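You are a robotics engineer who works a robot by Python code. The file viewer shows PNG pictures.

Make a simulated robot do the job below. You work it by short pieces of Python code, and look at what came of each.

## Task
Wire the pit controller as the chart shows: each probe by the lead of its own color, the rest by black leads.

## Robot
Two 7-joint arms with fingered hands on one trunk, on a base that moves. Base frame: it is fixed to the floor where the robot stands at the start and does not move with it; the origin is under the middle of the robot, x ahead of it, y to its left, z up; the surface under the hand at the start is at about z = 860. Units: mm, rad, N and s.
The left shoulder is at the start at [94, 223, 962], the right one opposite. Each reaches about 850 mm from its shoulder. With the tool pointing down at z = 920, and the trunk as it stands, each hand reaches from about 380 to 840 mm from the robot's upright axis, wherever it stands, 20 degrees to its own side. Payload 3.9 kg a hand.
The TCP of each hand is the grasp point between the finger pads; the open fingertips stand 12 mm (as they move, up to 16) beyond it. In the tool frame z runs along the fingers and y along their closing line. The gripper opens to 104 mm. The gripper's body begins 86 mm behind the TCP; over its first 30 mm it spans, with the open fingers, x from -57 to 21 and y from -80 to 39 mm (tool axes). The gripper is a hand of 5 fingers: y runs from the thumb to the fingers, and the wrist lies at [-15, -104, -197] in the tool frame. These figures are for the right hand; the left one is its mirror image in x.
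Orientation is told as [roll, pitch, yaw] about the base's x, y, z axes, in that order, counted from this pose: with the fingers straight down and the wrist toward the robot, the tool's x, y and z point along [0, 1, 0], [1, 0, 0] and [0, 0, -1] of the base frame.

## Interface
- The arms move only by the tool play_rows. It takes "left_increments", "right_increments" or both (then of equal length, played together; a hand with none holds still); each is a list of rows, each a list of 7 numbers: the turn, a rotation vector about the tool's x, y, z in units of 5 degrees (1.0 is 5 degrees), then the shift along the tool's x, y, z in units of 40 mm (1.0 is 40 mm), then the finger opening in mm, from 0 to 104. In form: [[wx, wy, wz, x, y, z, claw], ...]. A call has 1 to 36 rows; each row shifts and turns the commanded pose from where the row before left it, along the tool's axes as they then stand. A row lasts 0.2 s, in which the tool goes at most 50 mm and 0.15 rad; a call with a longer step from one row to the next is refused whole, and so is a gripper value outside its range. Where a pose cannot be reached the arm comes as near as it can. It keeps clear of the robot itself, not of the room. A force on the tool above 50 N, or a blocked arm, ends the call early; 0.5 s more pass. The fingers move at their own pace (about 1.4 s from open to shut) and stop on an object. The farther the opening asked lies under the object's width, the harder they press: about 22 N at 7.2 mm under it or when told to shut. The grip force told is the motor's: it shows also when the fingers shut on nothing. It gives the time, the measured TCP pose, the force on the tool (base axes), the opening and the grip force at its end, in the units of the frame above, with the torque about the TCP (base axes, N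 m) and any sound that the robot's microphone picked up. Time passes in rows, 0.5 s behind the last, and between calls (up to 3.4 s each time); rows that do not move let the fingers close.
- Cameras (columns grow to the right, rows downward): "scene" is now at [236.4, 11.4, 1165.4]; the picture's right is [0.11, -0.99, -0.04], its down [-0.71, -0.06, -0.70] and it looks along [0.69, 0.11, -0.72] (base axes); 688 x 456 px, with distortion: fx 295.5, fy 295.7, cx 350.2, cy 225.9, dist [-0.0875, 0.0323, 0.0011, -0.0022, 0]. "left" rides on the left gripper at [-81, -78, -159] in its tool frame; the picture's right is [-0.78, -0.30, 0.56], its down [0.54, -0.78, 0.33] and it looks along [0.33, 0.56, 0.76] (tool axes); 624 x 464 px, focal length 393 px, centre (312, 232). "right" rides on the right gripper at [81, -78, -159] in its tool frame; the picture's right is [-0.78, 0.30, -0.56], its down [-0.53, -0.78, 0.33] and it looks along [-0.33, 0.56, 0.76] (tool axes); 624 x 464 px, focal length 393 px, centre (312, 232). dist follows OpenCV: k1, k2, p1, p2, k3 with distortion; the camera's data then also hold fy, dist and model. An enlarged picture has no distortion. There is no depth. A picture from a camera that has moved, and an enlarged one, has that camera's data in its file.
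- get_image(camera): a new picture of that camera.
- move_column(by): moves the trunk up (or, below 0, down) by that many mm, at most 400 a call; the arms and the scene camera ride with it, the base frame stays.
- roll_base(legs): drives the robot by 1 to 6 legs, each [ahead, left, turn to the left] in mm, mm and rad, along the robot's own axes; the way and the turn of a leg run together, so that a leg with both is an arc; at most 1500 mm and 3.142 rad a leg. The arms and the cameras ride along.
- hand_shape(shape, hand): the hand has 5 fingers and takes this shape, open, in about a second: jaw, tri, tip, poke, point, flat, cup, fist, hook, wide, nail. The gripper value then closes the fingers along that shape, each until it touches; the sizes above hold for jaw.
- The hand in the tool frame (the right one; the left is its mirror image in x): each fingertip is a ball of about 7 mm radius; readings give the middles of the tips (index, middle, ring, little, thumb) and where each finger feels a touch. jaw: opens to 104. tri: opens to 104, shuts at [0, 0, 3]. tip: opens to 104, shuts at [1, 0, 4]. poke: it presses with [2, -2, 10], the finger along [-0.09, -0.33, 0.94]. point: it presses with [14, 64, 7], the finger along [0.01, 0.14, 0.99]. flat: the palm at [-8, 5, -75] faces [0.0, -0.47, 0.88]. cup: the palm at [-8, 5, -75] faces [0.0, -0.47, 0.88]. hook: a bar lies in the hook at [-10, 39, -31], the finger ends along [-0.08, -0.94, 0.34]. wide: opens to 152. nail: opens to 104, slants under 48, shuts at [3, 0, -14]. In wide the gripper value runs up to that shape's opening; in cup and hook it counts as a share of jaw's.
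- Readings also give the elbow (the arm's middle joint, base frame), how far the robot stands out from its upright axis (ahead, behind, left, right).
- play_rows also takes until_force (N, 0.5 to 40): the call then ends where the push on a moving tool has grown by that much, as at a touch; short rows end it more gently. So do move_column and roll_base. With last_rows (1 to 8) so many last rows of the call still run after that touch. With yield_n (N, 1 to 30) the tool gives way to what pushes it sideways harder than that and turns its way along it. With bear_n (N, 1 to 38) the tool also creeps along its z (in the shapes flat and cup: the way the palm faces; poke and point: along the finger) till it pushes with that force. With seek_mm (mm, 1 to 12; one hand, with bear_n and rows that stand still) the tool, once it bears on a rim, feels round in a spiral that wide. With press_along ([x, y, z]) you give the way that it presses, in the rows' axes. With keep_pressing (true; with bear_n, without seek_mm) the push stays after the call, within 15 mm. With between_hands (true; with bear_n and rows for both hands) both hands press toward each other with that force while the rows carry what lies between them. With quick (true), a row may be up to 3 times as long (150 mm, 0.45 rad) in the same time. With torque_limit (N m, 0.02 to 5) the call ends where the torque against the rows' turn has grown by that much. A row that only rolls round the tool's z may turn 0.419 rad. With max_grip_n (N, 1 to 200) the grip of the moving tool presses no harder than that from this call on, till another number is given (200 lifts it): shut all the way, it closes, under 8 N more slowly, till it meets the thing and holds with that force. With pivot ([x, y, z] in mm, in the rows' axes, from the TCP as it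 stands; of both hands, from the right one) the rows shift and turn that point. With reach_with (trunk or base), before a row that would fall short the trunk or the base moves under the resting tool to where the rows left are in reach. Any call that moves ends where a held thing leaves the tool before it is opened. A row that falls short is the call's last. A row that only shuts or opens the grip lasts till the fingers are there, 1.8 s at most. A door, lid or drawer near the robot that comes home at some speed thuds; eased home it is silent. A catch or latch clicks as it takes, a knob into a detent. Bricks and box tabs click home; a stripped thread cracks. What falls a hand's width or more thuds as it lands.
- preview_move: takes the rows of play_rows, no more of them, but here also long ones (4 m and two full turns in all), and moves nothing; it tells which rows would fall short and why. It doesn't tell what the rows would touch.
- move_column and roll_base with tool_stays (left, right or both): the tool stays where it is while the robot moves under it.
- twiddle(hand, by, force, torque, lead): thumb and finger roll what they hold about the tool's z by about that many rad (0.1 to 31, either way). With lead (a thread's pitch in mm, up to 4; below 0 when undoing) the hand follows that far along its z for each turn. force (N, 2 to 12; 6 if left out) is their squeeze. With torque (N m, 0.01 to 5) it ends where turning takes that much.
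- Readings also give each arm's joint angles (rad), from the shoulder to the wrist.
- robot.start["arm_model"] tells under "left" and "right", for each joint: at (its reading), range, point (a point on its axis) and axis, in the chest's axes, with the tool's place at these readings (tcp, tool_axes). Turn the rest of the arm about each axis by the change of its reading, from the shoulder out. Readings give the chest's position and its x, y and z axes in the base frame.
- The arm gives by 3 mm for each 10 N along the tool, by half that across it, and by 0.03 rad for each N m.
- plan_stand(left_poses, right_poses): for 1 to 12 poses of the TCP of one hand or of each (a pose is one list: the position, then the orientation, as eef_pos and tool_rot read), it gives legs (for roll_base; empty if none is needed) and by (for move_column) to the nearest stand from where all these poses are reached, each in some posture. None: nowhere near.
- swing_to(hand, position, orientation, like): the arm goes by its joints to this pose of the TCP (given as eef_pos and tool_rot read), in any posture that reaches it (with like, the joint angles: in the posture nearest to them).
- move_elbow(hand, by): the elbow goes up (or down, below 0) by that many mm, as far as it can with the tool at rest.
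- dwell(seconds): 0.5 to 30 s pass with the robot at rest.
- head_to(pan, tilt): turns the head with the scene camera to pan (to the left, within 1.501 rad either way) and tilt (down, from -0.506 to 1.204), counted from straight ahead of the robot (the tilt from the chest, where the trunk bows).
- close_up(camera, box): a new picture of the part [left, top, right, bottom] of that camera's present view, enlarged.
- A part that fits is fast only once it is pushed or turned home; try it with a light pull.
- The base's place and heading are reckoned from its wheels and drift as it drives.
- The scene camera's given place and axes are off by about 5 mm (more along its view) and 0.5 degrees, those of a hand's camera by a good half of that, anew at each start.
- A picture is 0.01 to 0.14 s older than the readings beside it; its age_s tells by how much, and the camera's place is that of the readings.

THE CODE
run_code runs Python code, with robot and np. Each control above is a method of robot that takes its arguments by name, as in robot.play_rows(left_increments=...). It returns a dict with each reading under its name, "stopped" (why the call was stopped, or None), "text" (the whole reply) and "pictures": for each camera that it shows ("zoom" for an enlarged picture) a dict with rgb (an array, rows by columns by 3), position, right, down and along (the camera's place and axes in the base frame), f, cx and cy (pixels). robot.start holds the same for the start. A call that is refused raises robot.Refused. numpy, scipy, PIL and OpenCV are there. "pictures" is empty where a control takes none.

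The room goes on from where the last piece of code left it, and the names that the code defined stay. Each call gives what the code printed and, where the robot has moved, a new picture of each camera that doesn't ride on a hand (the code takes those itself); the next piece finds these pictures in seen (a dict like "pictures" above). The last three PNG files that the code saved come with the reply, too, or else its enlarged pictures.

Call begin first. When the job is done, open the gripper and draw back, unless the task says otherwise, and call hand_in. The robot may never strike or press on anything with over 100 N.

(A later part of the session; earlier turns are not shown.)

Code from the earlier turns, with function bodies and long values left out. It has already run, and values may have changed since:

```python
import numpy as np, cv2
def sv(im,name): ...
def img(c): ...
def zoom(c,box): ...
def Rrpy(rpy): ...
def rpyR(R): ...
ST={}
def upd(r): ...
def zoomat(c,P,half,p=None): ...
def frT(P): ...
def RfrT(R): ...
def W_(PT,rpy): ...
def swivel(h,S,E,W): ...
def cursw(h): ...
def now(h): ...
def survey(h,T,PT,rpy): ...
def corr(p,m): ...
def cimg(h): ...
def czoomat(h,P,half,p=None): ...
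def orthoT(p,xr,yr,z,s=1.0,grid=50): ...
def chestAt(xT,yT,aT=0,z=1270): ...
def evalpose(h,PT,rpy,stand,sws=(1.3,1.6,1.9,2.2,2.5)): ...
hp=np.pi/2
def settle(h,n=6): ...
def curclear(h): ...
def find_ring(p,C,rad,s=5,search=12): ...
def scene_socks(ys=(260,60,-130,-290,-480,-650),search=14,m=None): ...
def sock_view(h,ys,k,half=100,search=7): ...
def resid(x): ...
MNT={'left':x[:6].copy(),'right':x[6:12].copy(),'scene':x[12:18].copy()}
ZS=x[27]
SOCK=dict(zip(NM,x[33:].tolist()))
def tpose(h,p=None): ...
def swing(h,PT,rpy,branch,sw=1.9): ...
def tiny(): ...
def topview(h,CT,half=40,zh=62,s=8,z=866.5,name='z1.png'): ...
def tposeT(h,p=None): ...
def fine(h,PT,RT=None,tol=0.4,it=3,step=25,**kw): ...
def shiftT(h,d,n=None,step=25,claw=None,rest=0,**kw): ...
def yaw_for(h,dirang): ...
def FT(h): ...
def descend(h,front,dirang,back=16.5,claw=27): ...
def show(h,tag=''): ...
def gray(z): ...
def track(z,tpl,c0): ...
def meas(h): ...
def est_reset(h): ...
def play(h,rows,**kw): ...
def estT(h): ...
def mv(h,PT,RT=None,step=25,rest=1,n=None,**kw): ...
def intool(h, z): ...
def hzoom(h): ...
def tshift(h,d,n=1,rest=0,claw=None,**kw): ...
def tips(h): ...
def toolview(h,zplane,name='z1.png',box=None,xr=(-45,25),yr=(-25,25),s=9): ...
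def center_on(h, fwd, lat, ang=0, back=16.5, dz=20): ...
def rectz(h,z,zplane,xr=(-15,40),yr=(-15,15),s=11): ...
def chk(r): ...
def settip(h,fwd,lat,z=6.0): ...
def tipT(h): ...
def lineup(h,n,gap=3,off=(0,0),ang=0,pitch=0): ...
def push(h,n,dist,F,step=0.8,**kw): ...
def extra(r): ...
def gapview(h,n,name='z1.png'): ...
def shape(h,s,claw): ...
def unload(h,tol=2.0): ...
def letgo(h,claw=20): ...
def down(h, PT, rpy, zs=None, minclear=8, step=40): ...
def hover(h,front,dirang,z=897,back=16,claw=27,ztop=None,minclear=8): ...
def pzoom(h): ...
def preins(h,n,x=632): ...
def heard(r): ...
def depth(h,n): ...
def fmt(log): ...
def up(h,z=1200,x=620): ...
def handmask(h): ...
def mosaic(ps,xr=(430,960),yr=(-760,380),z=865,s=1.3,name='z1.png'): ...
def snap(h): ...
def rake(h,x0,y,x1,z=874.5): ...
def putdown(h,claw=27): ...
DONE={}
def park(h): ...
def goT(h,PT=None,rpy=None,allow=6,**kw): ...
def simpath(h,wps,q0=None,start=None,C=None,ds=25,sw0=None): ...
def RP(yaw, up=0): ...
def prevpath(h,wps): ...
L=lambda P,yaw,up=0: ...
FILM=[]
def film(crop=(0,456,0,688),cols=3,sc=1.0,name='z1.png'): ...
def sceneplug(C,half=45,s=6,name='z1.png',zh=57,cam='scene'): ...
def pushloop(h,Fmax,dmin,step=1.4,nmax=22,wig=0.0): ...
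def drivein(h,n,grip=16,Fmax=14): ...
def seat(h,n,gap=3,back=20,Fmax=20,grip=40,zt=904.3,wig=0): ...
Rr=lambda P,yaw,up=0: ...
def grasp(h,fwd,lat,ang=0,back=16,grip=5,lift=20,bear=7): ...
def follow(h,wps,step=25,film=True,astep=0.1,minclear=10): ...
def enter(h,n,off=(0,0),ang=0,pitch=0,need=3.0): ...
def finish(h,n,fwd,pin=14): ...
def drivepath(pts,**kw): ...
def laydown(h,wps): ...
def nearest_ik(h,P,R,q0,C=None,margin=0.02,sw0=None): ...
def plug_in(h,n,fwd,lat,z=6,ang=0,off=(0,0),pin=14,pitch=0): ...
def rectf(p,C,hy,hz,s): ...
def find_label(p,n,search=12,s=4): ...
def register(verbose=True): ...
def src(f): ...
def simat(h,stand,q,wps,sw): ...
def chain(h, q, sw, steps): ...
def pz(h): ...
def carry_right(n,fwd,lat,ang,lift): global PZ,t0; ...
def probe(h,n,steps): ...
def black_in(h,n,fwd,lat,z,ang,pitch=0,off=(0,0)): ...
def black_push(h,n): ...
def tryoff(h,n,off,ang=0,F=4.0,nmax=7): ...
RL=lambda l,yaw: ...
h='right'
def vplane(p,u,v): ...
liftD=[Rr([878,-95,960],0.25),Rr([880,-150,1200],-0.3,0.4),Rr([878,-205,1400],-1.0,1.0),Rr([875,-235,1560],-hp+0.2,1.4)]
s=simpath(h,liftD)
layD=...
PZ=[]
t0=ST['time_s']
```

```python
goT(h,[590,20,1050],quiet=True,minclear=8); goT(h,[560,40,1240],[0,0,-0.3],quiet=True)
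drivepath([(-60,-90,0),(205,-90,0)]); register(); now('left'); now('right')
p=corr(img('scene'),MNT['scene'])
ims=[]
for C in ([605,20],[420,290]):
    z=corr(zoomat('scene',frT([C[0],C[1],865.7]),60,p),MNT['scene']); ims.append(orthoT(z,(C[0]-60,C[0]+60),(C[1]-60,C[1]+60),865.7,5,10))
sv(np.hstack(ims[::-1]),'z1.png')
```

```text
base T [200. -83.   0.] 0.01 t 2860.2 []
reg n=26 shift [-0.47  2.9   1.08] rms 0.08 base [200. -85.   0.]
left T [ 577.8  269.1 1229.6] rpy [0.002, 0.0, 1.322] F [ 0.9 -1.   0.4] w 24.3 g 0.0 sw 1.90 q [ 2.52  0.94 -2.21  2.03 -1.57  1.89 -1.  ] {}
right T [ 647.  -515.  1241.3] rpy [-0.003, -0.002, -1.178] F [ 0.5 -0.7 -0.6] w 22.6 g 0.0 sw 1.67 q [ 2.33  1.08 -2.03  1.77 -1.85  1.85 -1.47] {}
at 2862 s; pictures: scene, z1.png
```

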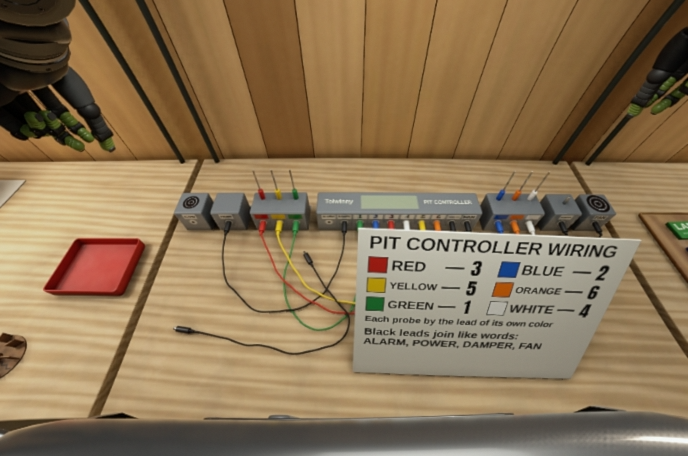

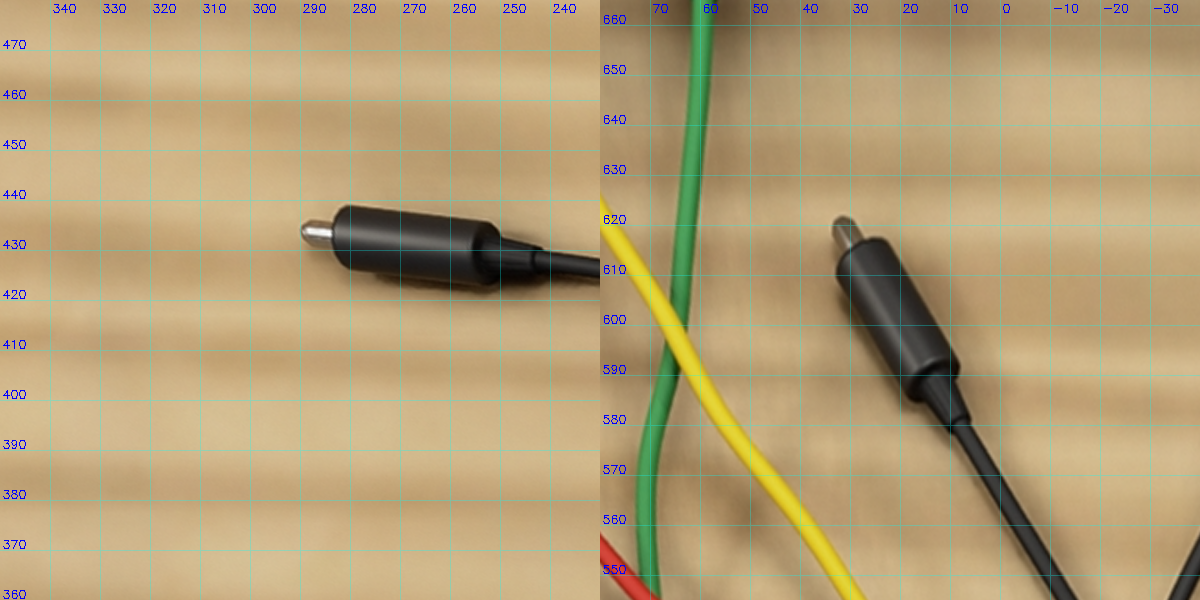

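```python
h='left'; shape(h,'tri',21); da=0.52
wp=[L([620,120,1150],1.7),L([599,19.5,1050],da+hp)]
print(simpath(h,wp+[L([599,19.5,873],da+hp),L([632,-25,950],hp),L([662,-25,905],hp)]))
follow(h,wp,step=35,film=False)
_=hover(h,[613,27.5],da,claw=21,z=900); _=toolview(h,estT(h)[0][2]-865.7,yr=(-50,25)); sv(img(h)['rgb'],'z2.png')
```

```text
{'ok': True, 'jump': 0.11, 'q2': 0.9, 'q': array([ 1.47, -0.01, -2.01,  1.19, -1.73,  1.74, -0.34]), 'sw': 1.89, 'dsw': 0.1, 'worst': {'chart': (61.0, 'fore'), 'box': (2.0, 'h3'), 'needle': (37.3, 'h23'), 'table': (13.0, 'h0')}}
  at [ 598.   19. 1050.] t 2867.5 tz [0.9]
left T [598.   21.1 899.7] rpy [0.001, -0.001, 2.092] F [0.4 0.  0.2] w 20.9 g 0.1 sw 2.03 q [ 1.56  0.11 -2.13  1.39 -1.35  1.65  0.16] {'chart': (74.9, 'h19'), 'box': (56.7, 'h14'), 'needle': (46.0, 'h23'), 'table': (39.7, 'h1')}
at 2872 s; pictures: scene, z1.png, z2.png
```

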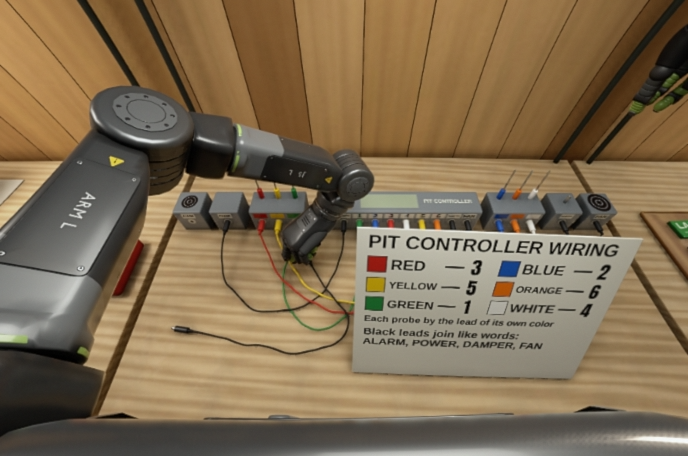

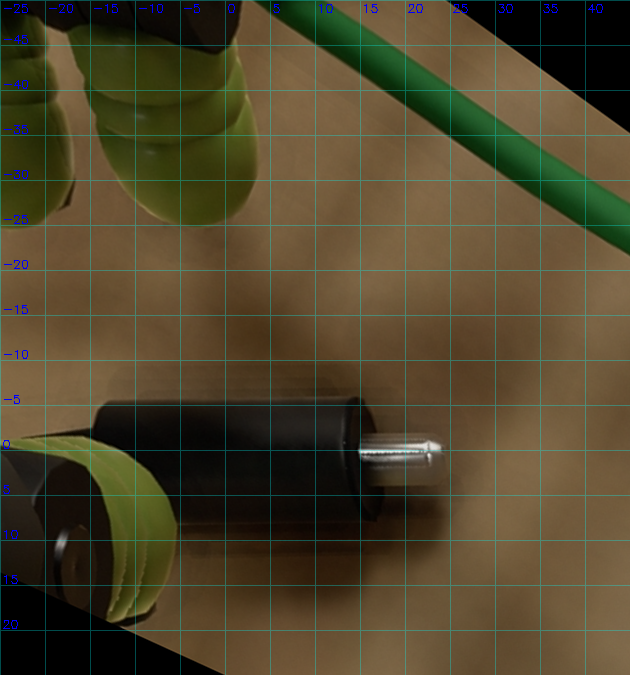

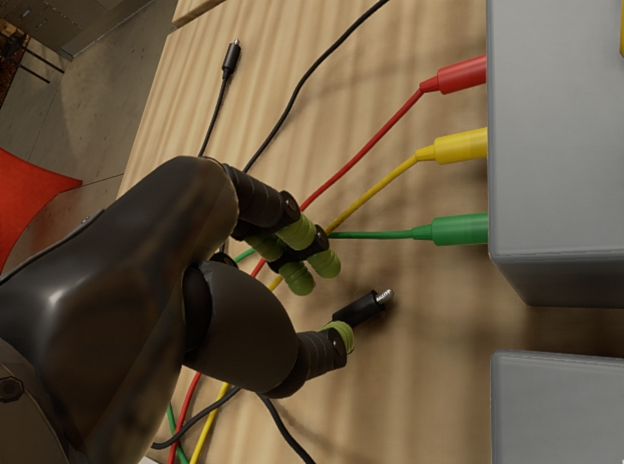

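```python
grasp(h,15.0,-0.9,-0.01,back=16.3,lift=25); t0=ST['time_s']
follow(h,[L([610,-5,935],1.75)],step=20,film=False,minclear=5)
preins(h,'cALARM'); print(ST['time_s']-t0)
```

```text
touch z 873.1 [ 0.9 -0.7  7.3]
  tips [-8.9, 9.0, 4.4] [8.7, 9.3, 3.9] [0.0, -13.6, 3.7] touch [[-9.4, 4.4, 5.0], [9.0, 4.8, 4.0], None, None, [-0.2, -7.6, 5.0]] w 1.7 g 4.8 F [-0.1 -0.5 -1. ]
  at [612.  -7. 934.] t 2879.1 tz [5.6, 5.1, 5.9]
left T [632.2 -24.7 904.8] rpy [0.0, 0.002, 1.567] F [-0.3  0.1 -0.8] w 1.5 g 5.6 sw 2.05 q [ 1.58 -0.01 -2.14  1.37 -1.58  1.64 -0.21] {'chart': (51.9, 'fore'), 'box': (31.7, 'h3'), 'needle': (77.0, 'h3'), 'table': (44.7, 'h0')}
  tips [-8.9, 9.0, 4.4] [8.7, 9.3, 3.9] [-1.5, -13.3, 4.4] touch [[-9.3, 4.0, 5.8], [8.4, 4.3, 4.3], None, None, [-1.1, -8.1, 5.5]] w 1.5 g 5.6 F [-0.3  0.1 -0.8]
4.600000000000364
at 2882 s; pictures: scene, z1.png
```

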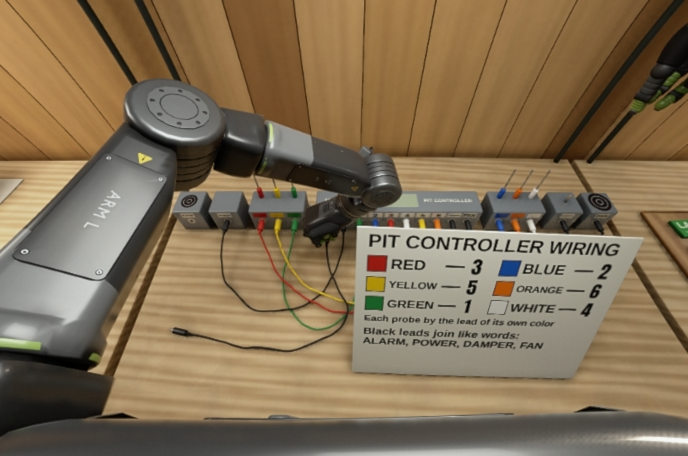

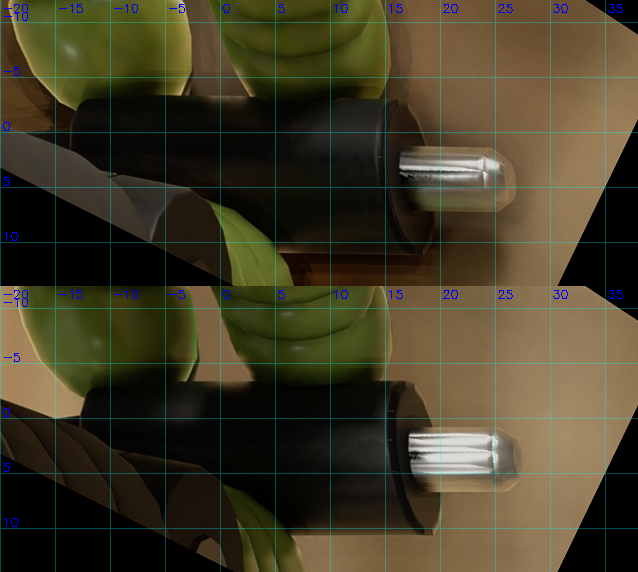

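```python
mv(h,[606,-6,900],Rrpy([0,0,hp]),step=12,rest=0)
mv(h,[606,-6,879],Rrpy([0,0,hp]),step=8,rest=0); r=shiftT(h,[0,0,-9],n=7,until_force=2.5); print(estT(h)[0])
tshift(h,[0,0,0],n=2,claw=24,max_grip_n=200); shiftT(h,[0,0,22],step=10,rest=2); now(h)
_=toolview(h,estT(h)[0][2]-865.7)
```

```text
[604.77  -5.71 873.27]
left T [604.6  -5.7 895.6] rpy [0.002, -0.005, 1.567] F [0.3 0.9 0.3] w 22.6 g 0.0 sw 1.98 q [ 1.54  0.06 -2.11  1.5  -1.65  1.67 -0.12] {'chart': (35.9, 'fore'), 'box': (59.2, 'h3'), 'table': (35.7, 'h1')}
at 2889 s; pictures: scene, z1.png
```

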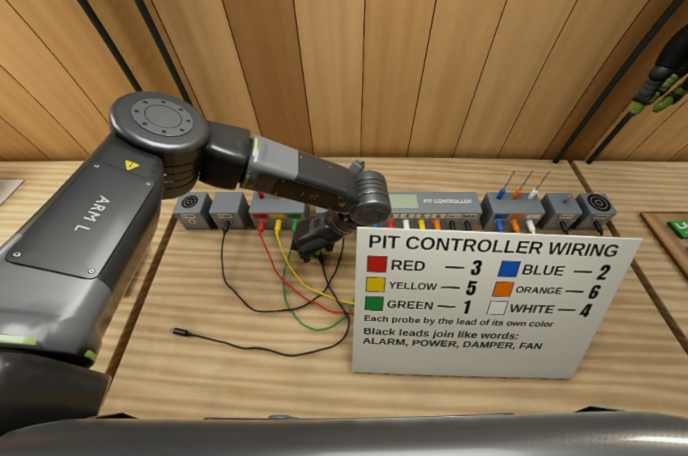

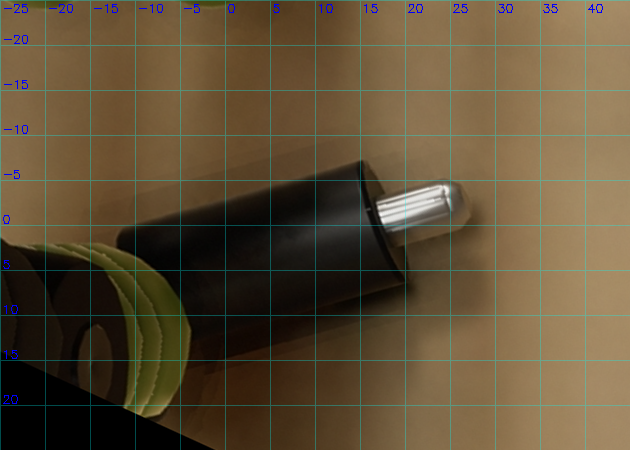

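```python
grasp(h,17.6,-2.5,-0.25,back=15,lift=25); t0=ST['time_s']
preins(h,'cALARM'); print(ST['time_s']-t0)
```

```text
touch z 870.5 [-0.3  2.1  6.1]
  tips [-7.9, 12.5, 4.3] [9.0, 12.5, 3.8] [-0.6, -12.3, 2.4] touch [[-8.7, 7.7, 4.9], [8.2, 6.3, 5.1], None, None, [-0.2, -6.3, 5.2]] w 12.1 g 4.7 F [0.5 0.5 0.6]
left T [632.  -25.5 905.5] rpy [-0.004, 0.002, 1.567] F [0.2 0.3 0.1] w 11.3 g 5.2 sw 1.97 q [ 1.54  0.   -2.08  1.37 -1.64  1.69 -0.2 ] {'chart': (50.8, 'fore'), 'box': (31.9, 'h3'), 'needle': (77.5, 'h3'), 'table': (45.4, 'h0')}
  tips [-8.8, 12.3, 4.1] [9.1, 12.2, 3.4] [-0.9, -10.8, 1.4] touch [[-9.0, 6.2, 4.4], [9.0, 6.4, 4.5], None, None, [-1.5, -6.3, 4.6]] w 11.3 g 5.2 F [0.2 0.3 0.1]
3.099999999999909
at 2900 s; pictures: scene, z1.png
```

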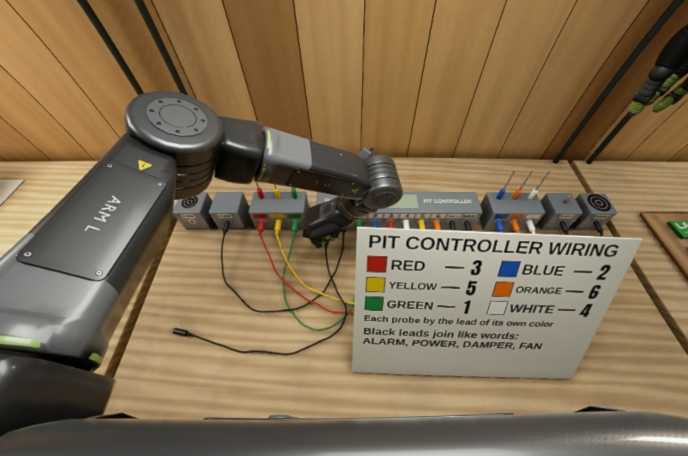

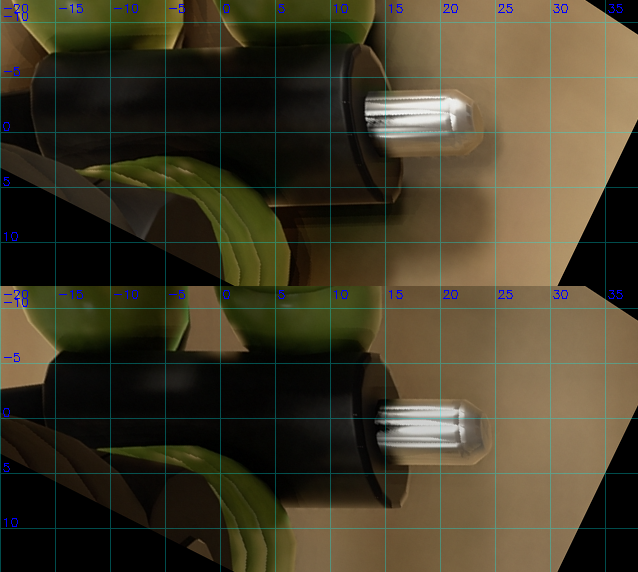

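```python
settip(h,24.7,1.4,5.4)
ok=enter(h,'cALARM',ang=0.0); print(ok)
a=rectz(h,pzoom(h),6,xr=(-25,20),yr=(-12,8))
probe(h,'cALARM',[[0.7,0,0]])
sv(np.vstack([a,rectz(h,pzoom(h),6,xr=(-25,20),yr=(-12,8))]),'z1.png'); tips(h)
```

```text
enter cALARM (0, 0) -1.6:-0 -0.1:-0 0.4:-2 1.9:-3 2.2:-3 3.2:-4 [-4.   1.  -0.6]
True
[0.7, 0, 0] depth 3.5 [-3.1  1.6  0.3] None
  tips [-7.4, 10.2, 3.6] [9.3, 11.4, 4.1] [-1.1, -9.3, 2.1] touch [[-8.3, 4.8, 5.5], [8.4, 5.3, 6.2], None, None, [-1.1, -5.1, 5.1]] w 8.4 g 4.0 F [-3.1  1.6  0.3]
at 2908 s; pictures: scene, z1.png
```

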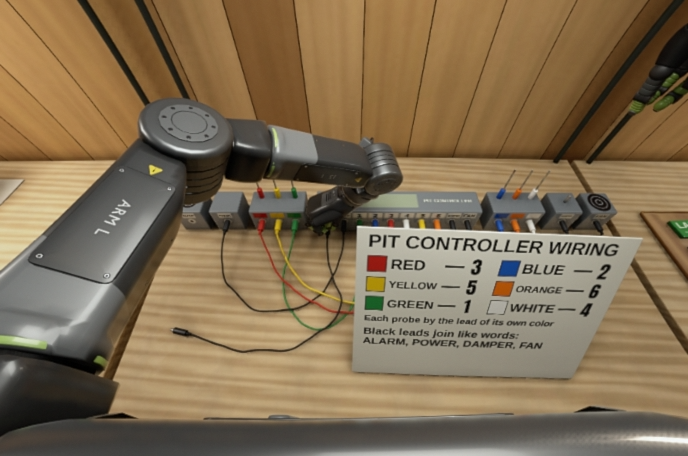

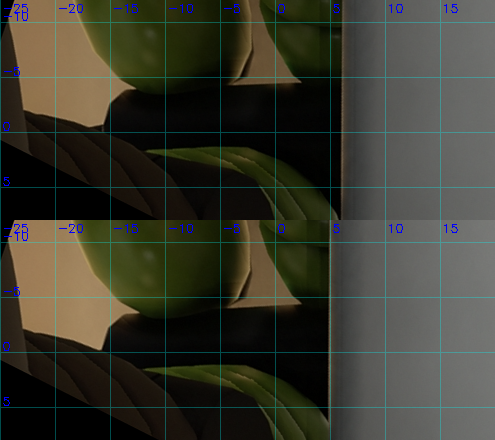

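```python
shiftT(h,[0.8,0.6,1.3],n=2,rest=0)
tshift(h,[0,0,0],n=2,claw=0,max_grip_n=14); d,sn=pushloop(h,16,14.3,step=1.5); tips(h)
sv(rectz(h,pzoom(h),6,xr=(-25,38),yr=(-12,14)),'z2.png')
letgo(h); im,p=gapview(h,'cALARM',None); sv(im,'z1.png'); print(sn)
```

```text
push 18.3:-4,0,2 16.7:-7,0,2 16.3:-7,2,1 16.4:-9,1,1 15.6:-13,2,1 15.3:-15,1,1 16.3:-17,1,-0 snap 0
  tips [-8.2, 8.3, 3.9] [10.1, 8.5, 4.3] [-0.9, -8.1, 3.1] touch [[-15.2, 22.8, -24.2], [4.9, 4.6, 10.2], None, None, [-1.4, -4.2, 6.0]] w 6.4 g 5.2 F [-16.6   1.4  -0.3]
0
at 2923 s; pictures: scene, z2.png, z1.png
```

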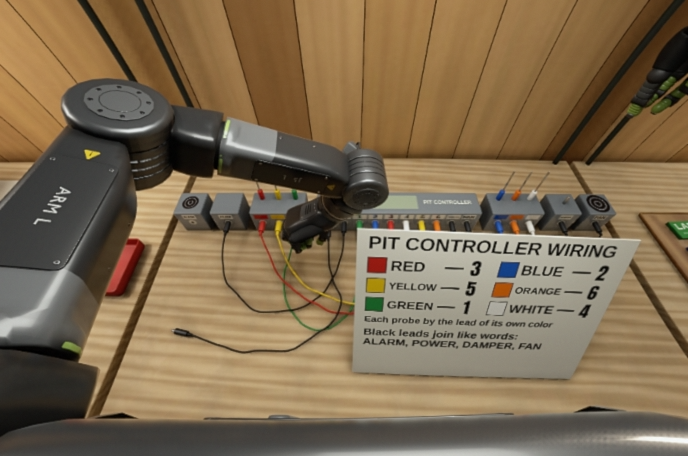

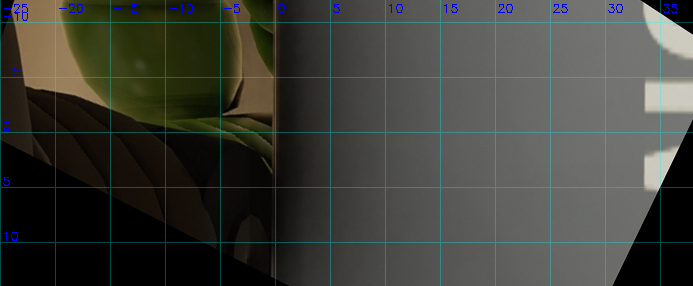

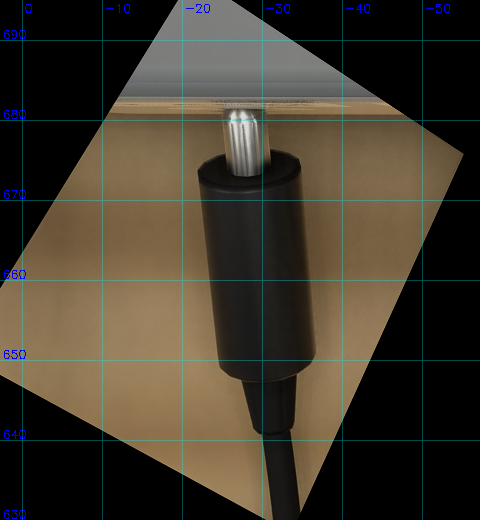

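```python
goT(h,[625,-26.4,965],[0,0,hp],quiet=True,minclear=3); shape(h,'tip',19)
Rl=RL(0.17,hp); C0=np.array([658.5,-26.4,890.8]); Pt=C0-Rl@np.array([0,0,3.6])
s=simpath(h,[W_(Pt,rpyR(Rl))]); print(Pt,s)
mv(h,Pt+[-8,0,45],Rl,rest=0); r=mv(h,Pt+[0,0,14],Rl,step=6,rest=0); r=mv(h,Pt,Rl,step=2,until_force=2.5,rest=2); print(r['stopped']); now(h); tips(h)
sv(zoom(h,[260,220,420,339])['rgb'],'z1.png')
```

```text
[657.89 -26.4  894.35] {'ok': True, 'jump': 0.07, 'q2': 0.05, 'q': array([ 1.45,  0.02, -2.02,  1.34, -1.87,  1.71, -0.12]), 'sw': 1.87, 'dsw': 0.02, 'worst': {'chart': (45.0, 'fore'), 'box': (8.6, 'h1'), 'needle': (59.4, 'h3'), 'table': (32.7, 'h0')}}
None
left T [659.2 -24.6 893.7] rpy [-0.17, 0.001, 1.572] F [-0.2  0.2  0.2] w 18.6 g 0.1 sw 1.93 q [ 1.48  0.   -2.07  1.35 -1.82  1.67 -0.1 ] {'chart': (46.5, 'fore'), 'box': (7.3, 'h1'), 'needle': (57.4, 'h3'), 'table': (32.0, 'h0')}
  tips [0.5, 16.0, 4.1] [8.8, -4.0, -47.4] [-0.2, -16.5, 3.7] touch [[-16.3, 26.8, -9.9], None, None, None, None] w 18.6 g 0.1 F [-0.2  0.2  0.2]
at 2932 s; pictures: scene, z1.png
```

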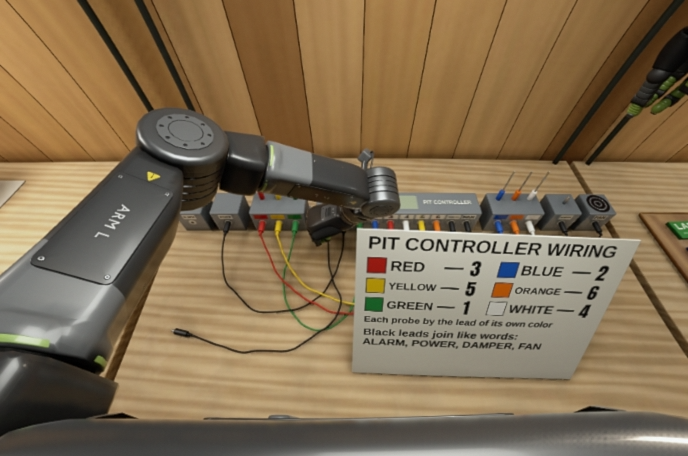

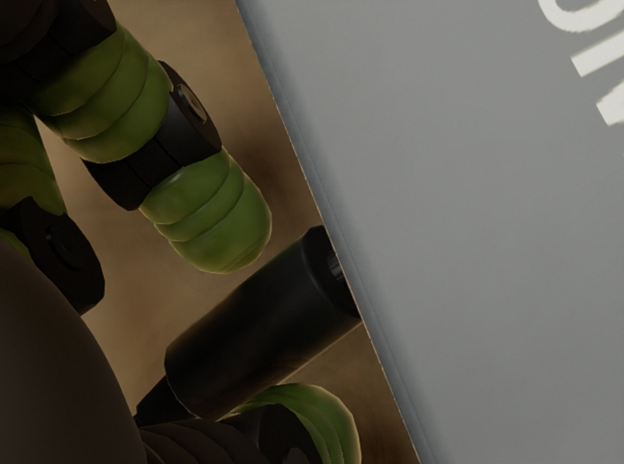

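```python
sv(rectz(h,zoom(h,[270,232,410,336]),3.8,xr=(-22,22),yr=(-20,20),s=13),'z1.png'); print(estT(h)[0])
```

```text
[658.17 -25.94 894.16]
at 2932 s; pictures: z1.png
```

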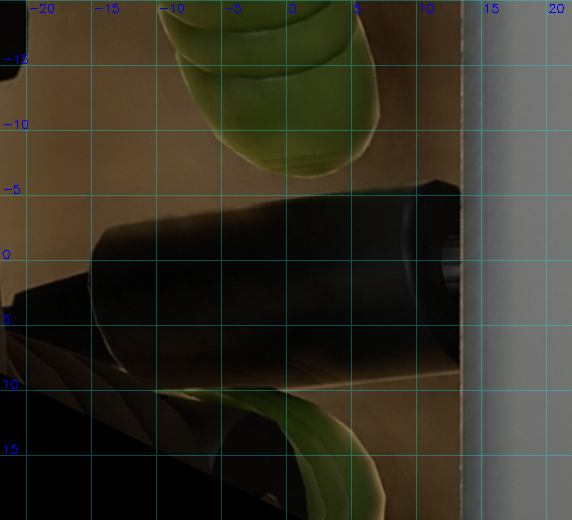

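```python
shiftT(h,[0,-0.6,0],n=1); tshift(h,[0,0,0],n=4,claw=0,max_grip_n=5); tips(h)
a=rectz(h,zoom(h,[270,232,410,336]),3.8,xr=(-22,22),yr=(-20,20),s=10)
P=estT(h)[0]
for k,(dx,dz,l) in enumerate([(0.3,3.2,0.12),(0.3,6.3,0.06),(0.9,9.3,0.0)]):
    r=mv(h,P+[dx,0,dz],RL(l,hp),n=2,rest=1); print(FT(h).round(1),r['stopped'])
tips(h); now(h)
sv(np.hstack([a,rectz(h,zoom(h,[270,232,410,336]),3.8,xr=(-22,22),yr=(-20,20),s=10)]),'z1.png')
```

```text
tips [-0.9, 10.7, 3.7] [8.9, -2.9, -55.0] [-0.6, -11.7, 2.6] touch [[-0.8, 5.5, 3.8], None, None, None, [-0.2, -5.4, 1.0]] w 9.3 g 5.5 F [-0.3  0.2  0.5]
[-1.7  0.1 -1.6] None
[-1.6  0.9 -0.6] None
[-3.6 -0.1 -0.3] None
  tips [-0.9, 10.7, 3.7] [8.8, -2.8, -57.5] [1.1, -12.4, 3.2] touch [[-0.9, 6.2, 3.9], None, None, None, [0.3, -6.8, 2.8]] w 9.1 g 5.2 F [-3.6 -0.1 -0.3]
left T [658.5 -26.1 903.9] rpy [-0.001, 0.005, 1.576] F [-3.6 -0.1 -0.3] w 9.1 g 5.2 sw 1.91 q [ 1.48 -0.01 -2.02  1.22 -1.71  1.72 -0.31] {'chart': (67.5, 'fore'), 'box': (5.7, 'h3'), 'needle': (54.3, 'h3'), 'table': (43.7, 'h0')}
at 2937 s; pictures: scene, z1.png
```

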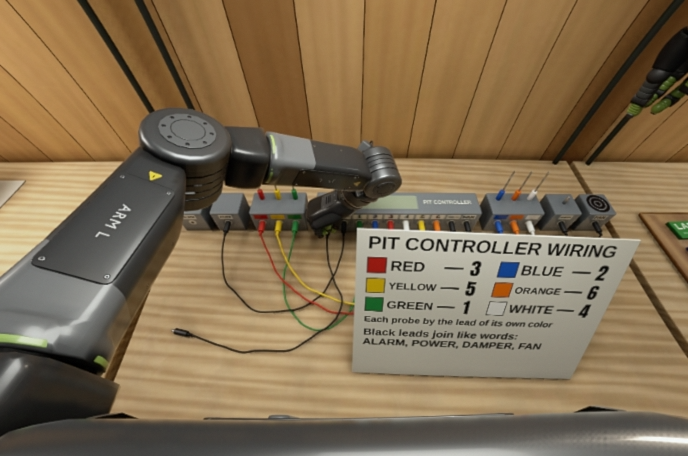

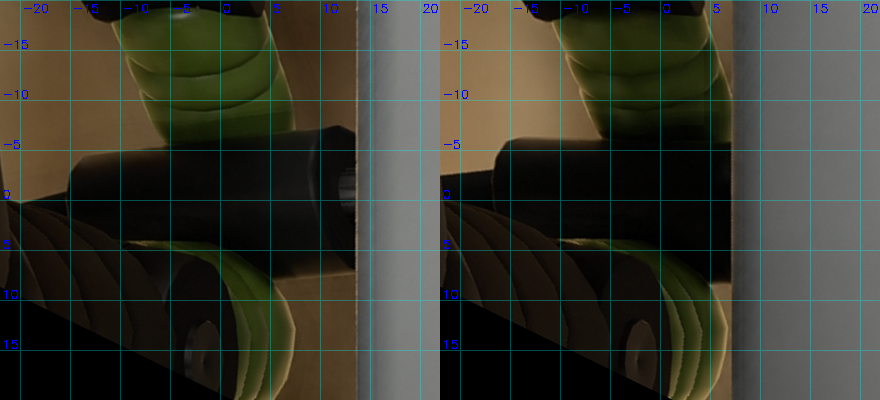

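```python
tshift(h,[0,0,0],n=2,claw=0,max_grip_n=40); d,sn=pushloop(h,20,11,step=1.5); tips(h)
if sn:
    letgo(h); im,p=gapview(h,'cALARM',None); sv(im,'z1.png'); DONE['cALARM']=sn
else: sv(rectz(h,zoom(h,[270,232,410,336]),3.8,xr=(-22,22),yr=(-20,20),s=10),'z1.png')
```

```text
>> ['heard: snap']
  push 22.8:-3,-0,-0 21.0:-5,-0,-0 20.1:-6,0,-1 19.4:-8,1,0 18.8:-9,1,-1 18.4:-12,0,-0 15.6:-9,-1,-0 14.7:-11,-1,2 14.4:-14,-0,0 snap 3
  tips [-0.9, 9.3, 4.2] [8.3, -2.6, -59.5] [-1.3, -9.3, 3.5] touch [[-1.3, 5.7, 4.2], None, None, None, [-0.8, -5.6, 3.3]] w 6.2 g 22.0 F [-13.6  -0.3   0.4]
at 2953 s; pictures: scene, z1.png
```

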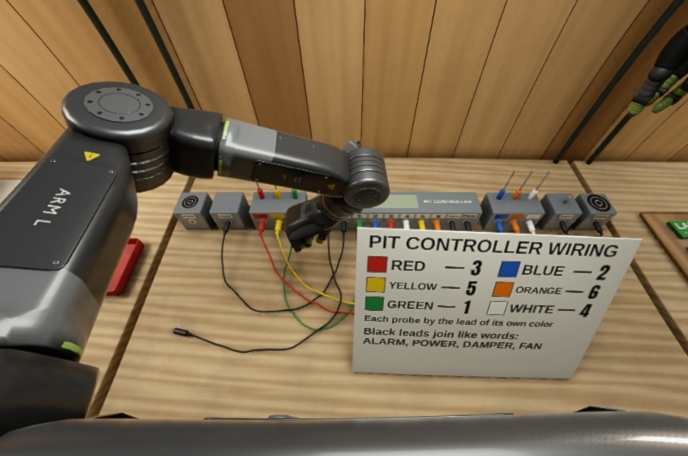

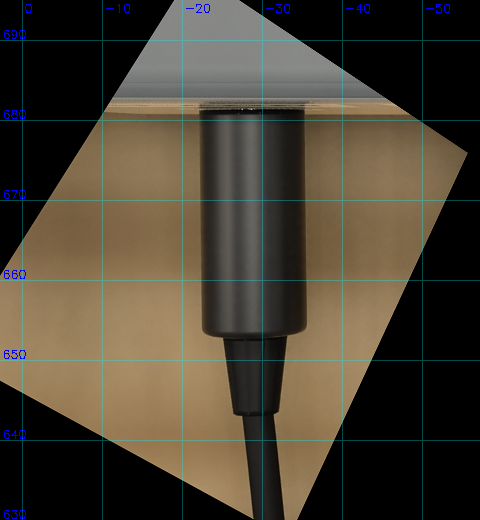

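```python
goT(h,[600,60,1080],[0,0,hp],quiet=True); shape(h,'tri',26); sceneplug([430,270],half=40)
da=1.42; c=np.array([430,282])-16*np.array([np.cos(da),np.sin(da)])
wp=[L([530,200,1080],2.1),L([c[0],c[1],1020],da+hp)]
car=[L([470,280,950],2.6),L([560,305,970],1.9),L([620,309,960],hp)]
for st in [(200,-85,0),(200,-50,0.2),(170,-40,0.3),(140,-30,0.3)]:
    chain(h,ST[h+'_joint angles'],cursw(h),[(st,True,wp+[L([c[0],c[1],873],da+hp)]),(st,False,car+[L([662,309,905],hp)])])
```

```text
(200, -85, 0) from [ 603.   56. 1081.] {'ok': True, 'jump': 0.08, 'q2': 1.17, 'q': array([ 1.64,  1.05, -2.37,  1.94, -1.38,  1.37,  0.62]), 'sw': 2.11, 'dsw': 0.18, 'worst': {'table': (13.0, 'h0')}}
   head dist [269, 310, 413, 516]
   stays q [ 1.64  1.05 -2.37  1.94 -1.38  1.37  0.62]
(200, -85, 0) from [428. 266. 873.] {'ok': True, 'jump': 0.09, 'q2': 1.01, 'q': array([ 1.68,  0.77, -2.3 ,  1.58, -1.94,  1.41, -0.63]), 'sw': 2.13, 'dsw': 0.03, 'worst': {'box': (3.0, 'h1'), 'needle': (77.3, 'h23'), 'table': (32.2, 'h0')}}
   head dist [516, 453, 443, 464, 522]
(200, -50, 0.2) from [ 567.  168. 1081.] {'ok': True, 'jump': 0.09, 'q2': 0.74, 'q': array([ 1.63,  0.67, -2.34,  1.82, -1.25,  1.35,  0.61]), 'sw': 2.13, 'dsw': 0.02, 'worst': {'table': (13.0, 'h0')}}
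   head dist [269, 280, 368, 481]
   stays q [ 1.63  0.67 -2.34  1.82 -1.25  1.35  0.61]
(200, -50, 0.2) from [428. 266. 873.] {'ok': True, 'jump': 0.1, 'q2': 0.67, 'q': array([ 1.62,  0.42, -2.22,  1.38, -1.87,  1.42, -0.7 ]), 'sw': 2.12, 'dsw': 0.03, 'worst': {'box': (3.0, 'h1'), 'needle': (77.3, 'h23'), 'table': (32.2, 'h0')}}
   head dist [481, 416, 408, 429, 491]
(170, -40, 0.3) from [ 514.  213. 1081.] {'ok': True, 'jump': 0.09, 'q2': 0.55, 'q': array([ 1.58,  0.49, -2.26,  1.62, -1.2 ,  1.43,  0.52]), 'sw': 2.11, 'dsw': 0.03, 'worst': {'table': (13.0, 'h0')}}
   head dist [269, 294, 368, 480]
   stays q [ 1.58  0.49 -2.26  1.62 -1.2   1.43  0.52]
(170, -40, 0.3) from [428. 266. 873.] {'ok': True, 'jump': 0.12, 'q2': 0.48, 'q': array([ 1.54,  0.2 , -2.16,  1.09, -1.85,  1.42, -0.86]), 'sw': 2.09, 'dsw': 0.03, 'worst': {'box': (3.0, 'h1'), 'needle': (77.3, 'h23'), 'table': (32.2, 'h0')}}
   head dist [480, 419, 413, 436, 500]
(140, -30, 0.3) from [ 484.  223. 1081.] {'ok': True, 'jump': 0.12, 'q2': 0.48, 'q': array([ 1.58,  0.4 , -2.27,  1.49, -1.14,  1.44,  0.46]), 'sw': 2.14, 'dsw': 0.03, 'worst': {'table': (13.0, 'h0')}}
   head dist [269, 314, 377, 488]
   stays q [ 1.58  0.4  -2.27  1.49 -1.14  1.44  0.46]
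(140, -30, 0.3) from [428. 266. 873.] {'ok': True, 'jump': 0.15, 'q2': 0.39, 'q': array([ 1.51,  0.09, -2.17,  0.87, -1.8 ,  1.4 , -0.97]), 'sw': 2.11, 'dsw': 0.03, 'worst': {'box': (3.0, 'h1'), 'needle': (77.3, 'h23'), 'table': (32.2, 'h0')}}
   head dist [488, 430, 426, 449, 514]
at 2959 s; pictures: scene, z1.png
```

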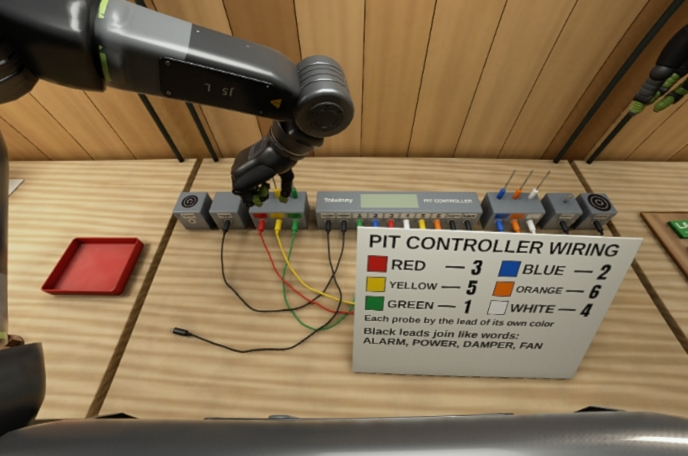

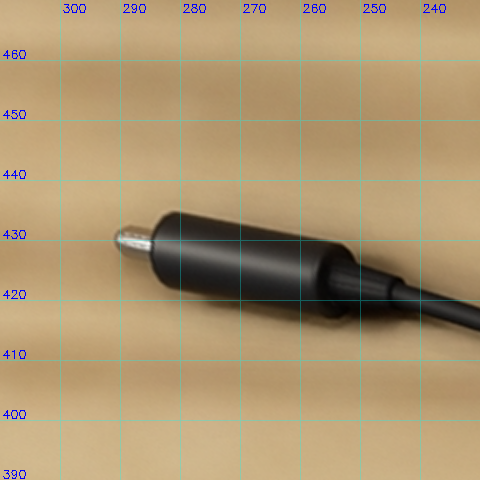

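```python
da=1.39; follow(h,[L([530,200,1080],2.1),L([426,267,1020],da+hp)],step=35,film=False,astep=0.13)
_=hover(h,[428.5,282.5],da,claw=26)
```

```text
at [ 423.  268. 1018.] t 2962.3 tz [4.4, 2.1]
left T [426.  266.  896.8] rpy [0.001, 0.001, 2.962] F [-0.1  0.7 -0.6] w 25.5 g 0.2 sw 1.95 q [ 1.56  1.13 -2.16  2.   -1.43  1.53  0.64] {'table': (36.8, 'h1')}
at 2967 s; pictures: scene, z1.png
```

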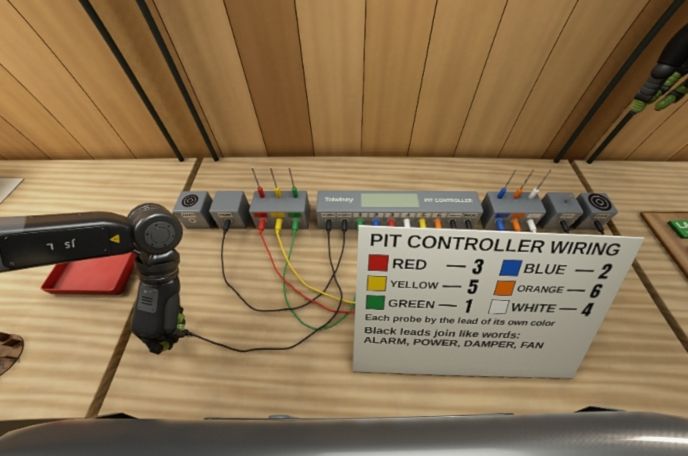

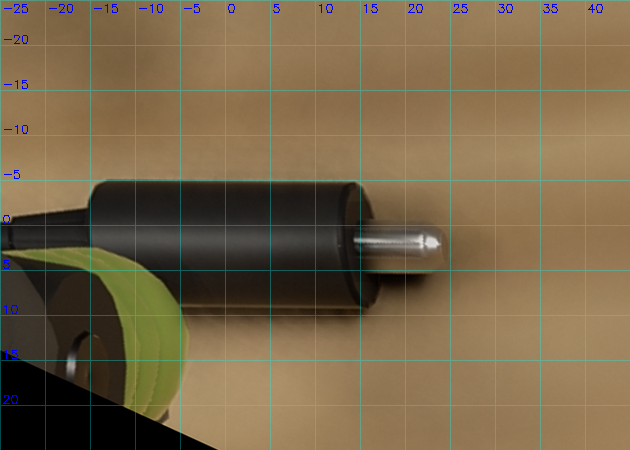

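```python
grasp(h,14.7,0.2,0.005,back=15.8,lift=20); t0=ST['time_s']
follow(h,[L([470,280,940],2.55),L([560,305,960],1.9)],step=28,film=False,astep=0.13)
preins(h,'ALARM'); print(ST['time_s']-t0)
```

```text
touch z 872.0 [ 1.2 -0.5  7.6]
  tips [-9.1, 8.2, 4.6] [8.9, 9.3, 3.3] [0.3, -13.4, 3.5] touch [[-8.8, 3.2, 3.9], [9.4, 4.3, 5.2], None, None, [0.4, -9.0, 5.7]] w 4.8 g 5.1 F [-0.5 -0.6 -0.2]
  at [561. 306. 961.] t 2974.8 tz [4.7, 5.7, 5.0]
left T [631.7 310.1 905.6] rpy [0.0, -0.004, 1.568] F [-0.1  0.2  0.1] w 4.9 g 5.1 sw 2.00 q [ 1.6   0.87 -2.16  1.7  -2.05  1.52 -0.61] {'box': (32.6, 'h3'), 'needle': (76.2, 'h23'), 'table': (45.7, 'h0')}
  tips [-8.3, 8.1, 4.3] [8.9, 9.3, 3.3] [-0.4, -14.6, 3.0] touch [[-8.3, 3.1, 5.2], [8.5, 3.6, 5.1], None, None, [-0.3, -7.3, 4.6]] w 4.9 g 5.1 F [-0.1  0.2  0.1]
6.200000000000273
at 2978 s; pictures: scene, z1.png
```

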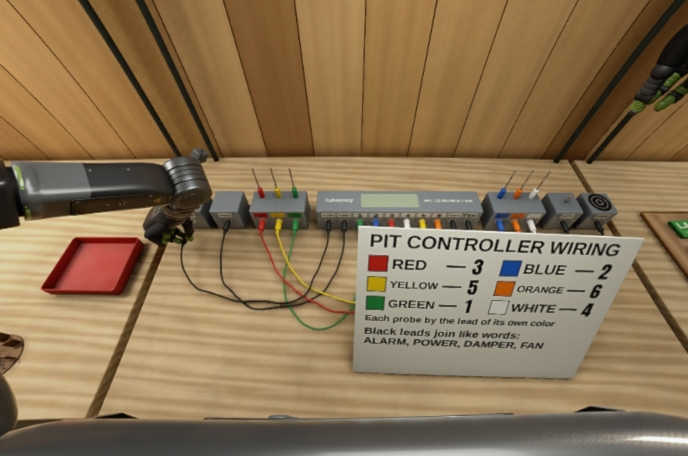

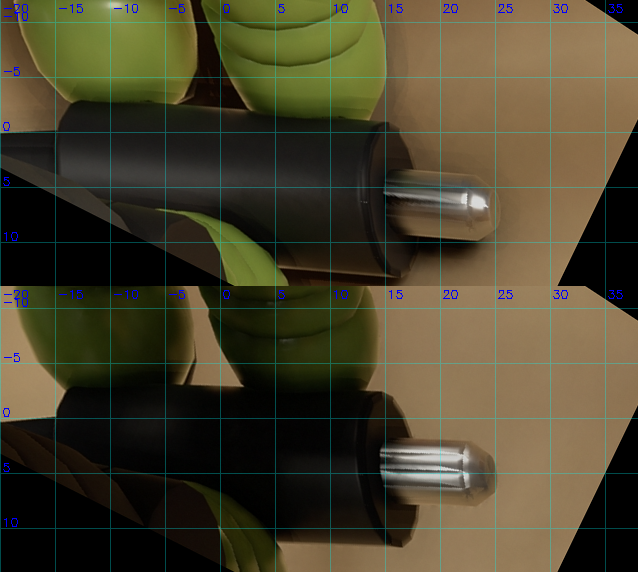

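```python
settip(h,25.1,5.1,5.8)
ok=enter(h,'ALARM',ang=0.03); print(ok)
if not ok: probe(h,'ALARM',[[0.7,0,0]])
sv(rectz(h,pzoom(h),6,xr=(-25,20),yr=(-12,8)),'z2.png'); tips(h)
if ok: print(black_push(h,'ALARM'))
```

```text
enter ALARM (0, 0) -0.9:1 -0.1:0 1.4:-1 1.8:-3 3.1:-3 3.4:-4 [-4.1 -1.   0.5]
True
  tips [-7.9, 7.1, 3.5] [8.7, 9.3, 4.0] [2.0, -14.5, 3.2] touch [[-7.7, 2.6, 4.5], [8.7, 4.2, 5.6], None, None, [0.5, -9.5, 5.3]] w 5.2 g 5.4 F [-4.1 -1.   0.5]
  push 22.5:-7,-0,1 20.7:-7,-2,1 19.8:-7,-1,2 19.6:-9,-1,3 18.6:-10,-1,1 18.3:-11,-1,1 16.4:-12,-0,1 15.5:-14,-1,-1 15.7:-15,0,0 15.7:-18,0,1 snap 0
  tips [-9.2, 5.4, 3.2] [10.1, 7.6, 2.6] [0.6, -12.9, 3.6] touch [[-8.8, 2.1, 4.2], [9.9, 2.6, 5.2], None, None, [0.1, -9.2, 5.3]] w 4.1 g 18.2 F [-18.    0.3   0.8]
0
at 2995 s; pictures: scene, z2.png, z1.png
```

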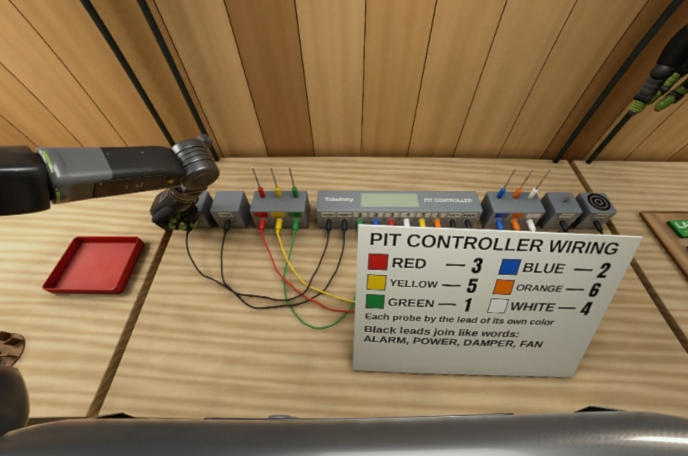

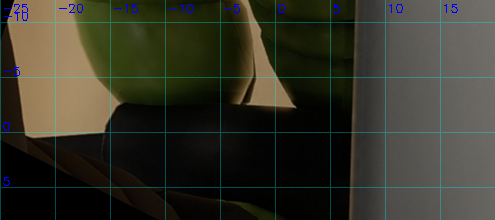

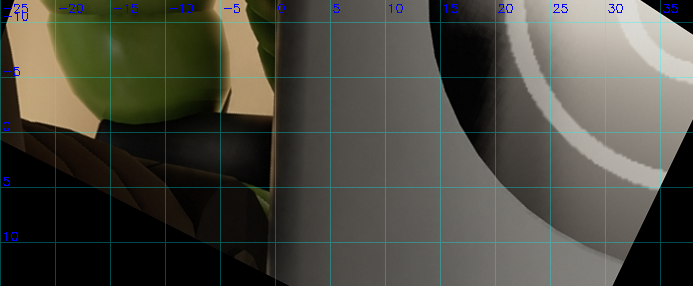

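```python
letgo(h); im,p=gapview(h,'ALARM',None); sv(im,'z1.png')
```

```text
at 3002 s; pictures: scene, z1.png
```

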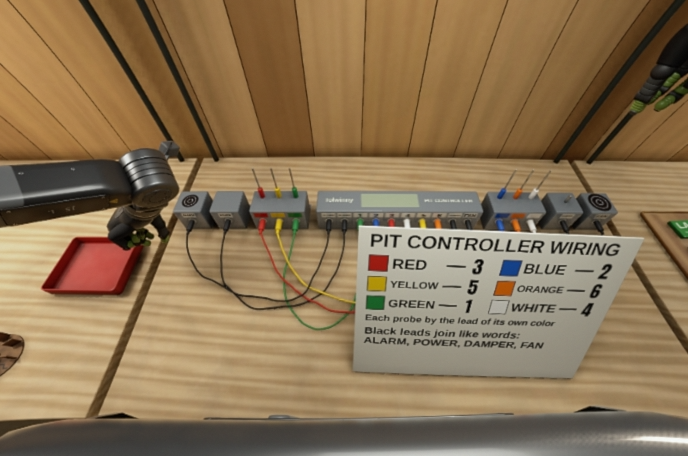

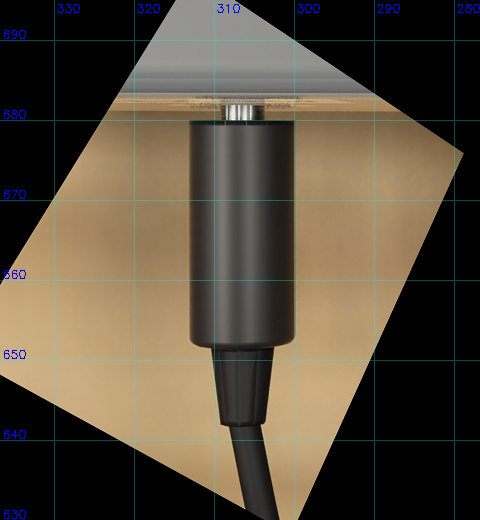

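```python
s=seat(h,'ALARM',gap=2.5,back=20,Fmax=22); print(s)
if s>=0: letgo(h)
else: shiftT(h,[0,0,30],step=10)
im,p=gapview(h,'ALARM',None); sv(im,'z1.png'); DONE['ALARM']=s; print(DONE)
```

```text
tips [-1.3, 10.4, 4.0] [9.3, -2.9, -55.1] [-0.3, -10.1, 1.3] touch [[-0.6, 5.9, 4.4], None, None, None, [0.3, -6.3, 5.2]] w 7.5 g 21.7 F [-0.9  0.9  1.2]
  >> ['heard: snap']
  push 21.5:-3,0,-0 20.7:-4,1,1 20.7:-6,0,0 20.3:-8,-0,1 19.7:-10,-0,1 19.4:-11,-1,2 18.8:-13,-2,1 snap 3
3
{'c1': 0, 'green': 3, 'cPOWER': 2, 'POWER': 1, 'c4': 1, 'white': 1, 'c5': 3, 'yellow': 3, 'c3': 3, 'red': 3, 'c2': 3, 'blue': 3, 'c6': 3, 'orange': 3, 'cDAMPER': 3, 'DAMPER': 3, 'FAN': 2, 'cFAN': 3, 'cALARM': 3, 'ALARM': 3}
at 3027 s; pictures: scene, z1.png
```

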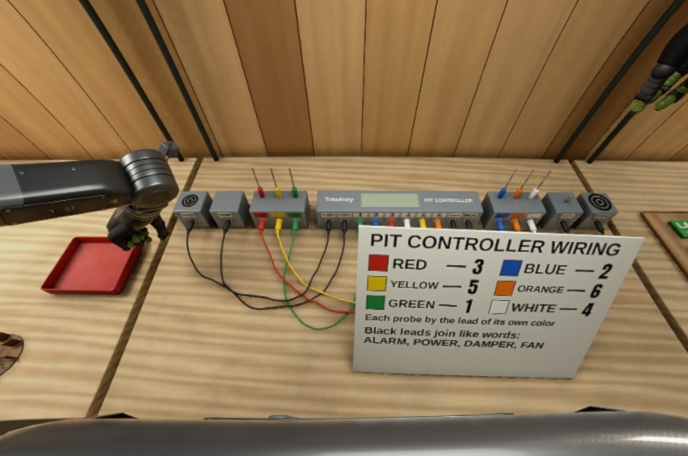

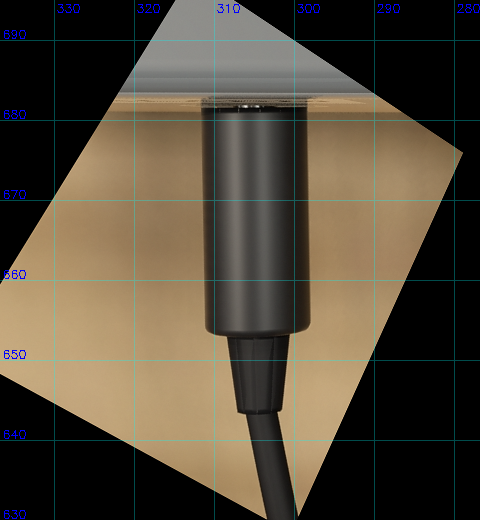

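```python
from PIL import ImageDraw
def strips(h,ns,yh):
    sg=1 if h=='left' else -1
    goT(h,[598,yh,965],[0,0,sg*hp],quiet=True,minclear=10); upd(robot.dwell(seconds=0.5)); p=corr(img(h),MNT[h]); out=[]
    for n in ns:
        z=corr(zoomat(h,frT([668,SOCK[n],ZS]),55,p),MNT[h]); im=np.ascontiguousarray(orthoT(z,(648,692),(SOCK[n]-11,SOCK[n]+11),ZS,8,0))
        cv2.putText(im,n,(4,20),0,0.6,(255,255,0),2); out.append(im)
    return out
ims=[]
for ns,yh in [(['ALARM'],337),(['POWER'],247),(['red','yellow'],142),(['green'],82),(['cALARM','cPOWER'],-15),(['c1','c2'],-90)]:
    ims+=strips('left',ns,yh)
sv(np.hstack(ims),'z1.png')
```

```text
at 3038 s; pictures: scene, z1.png
```

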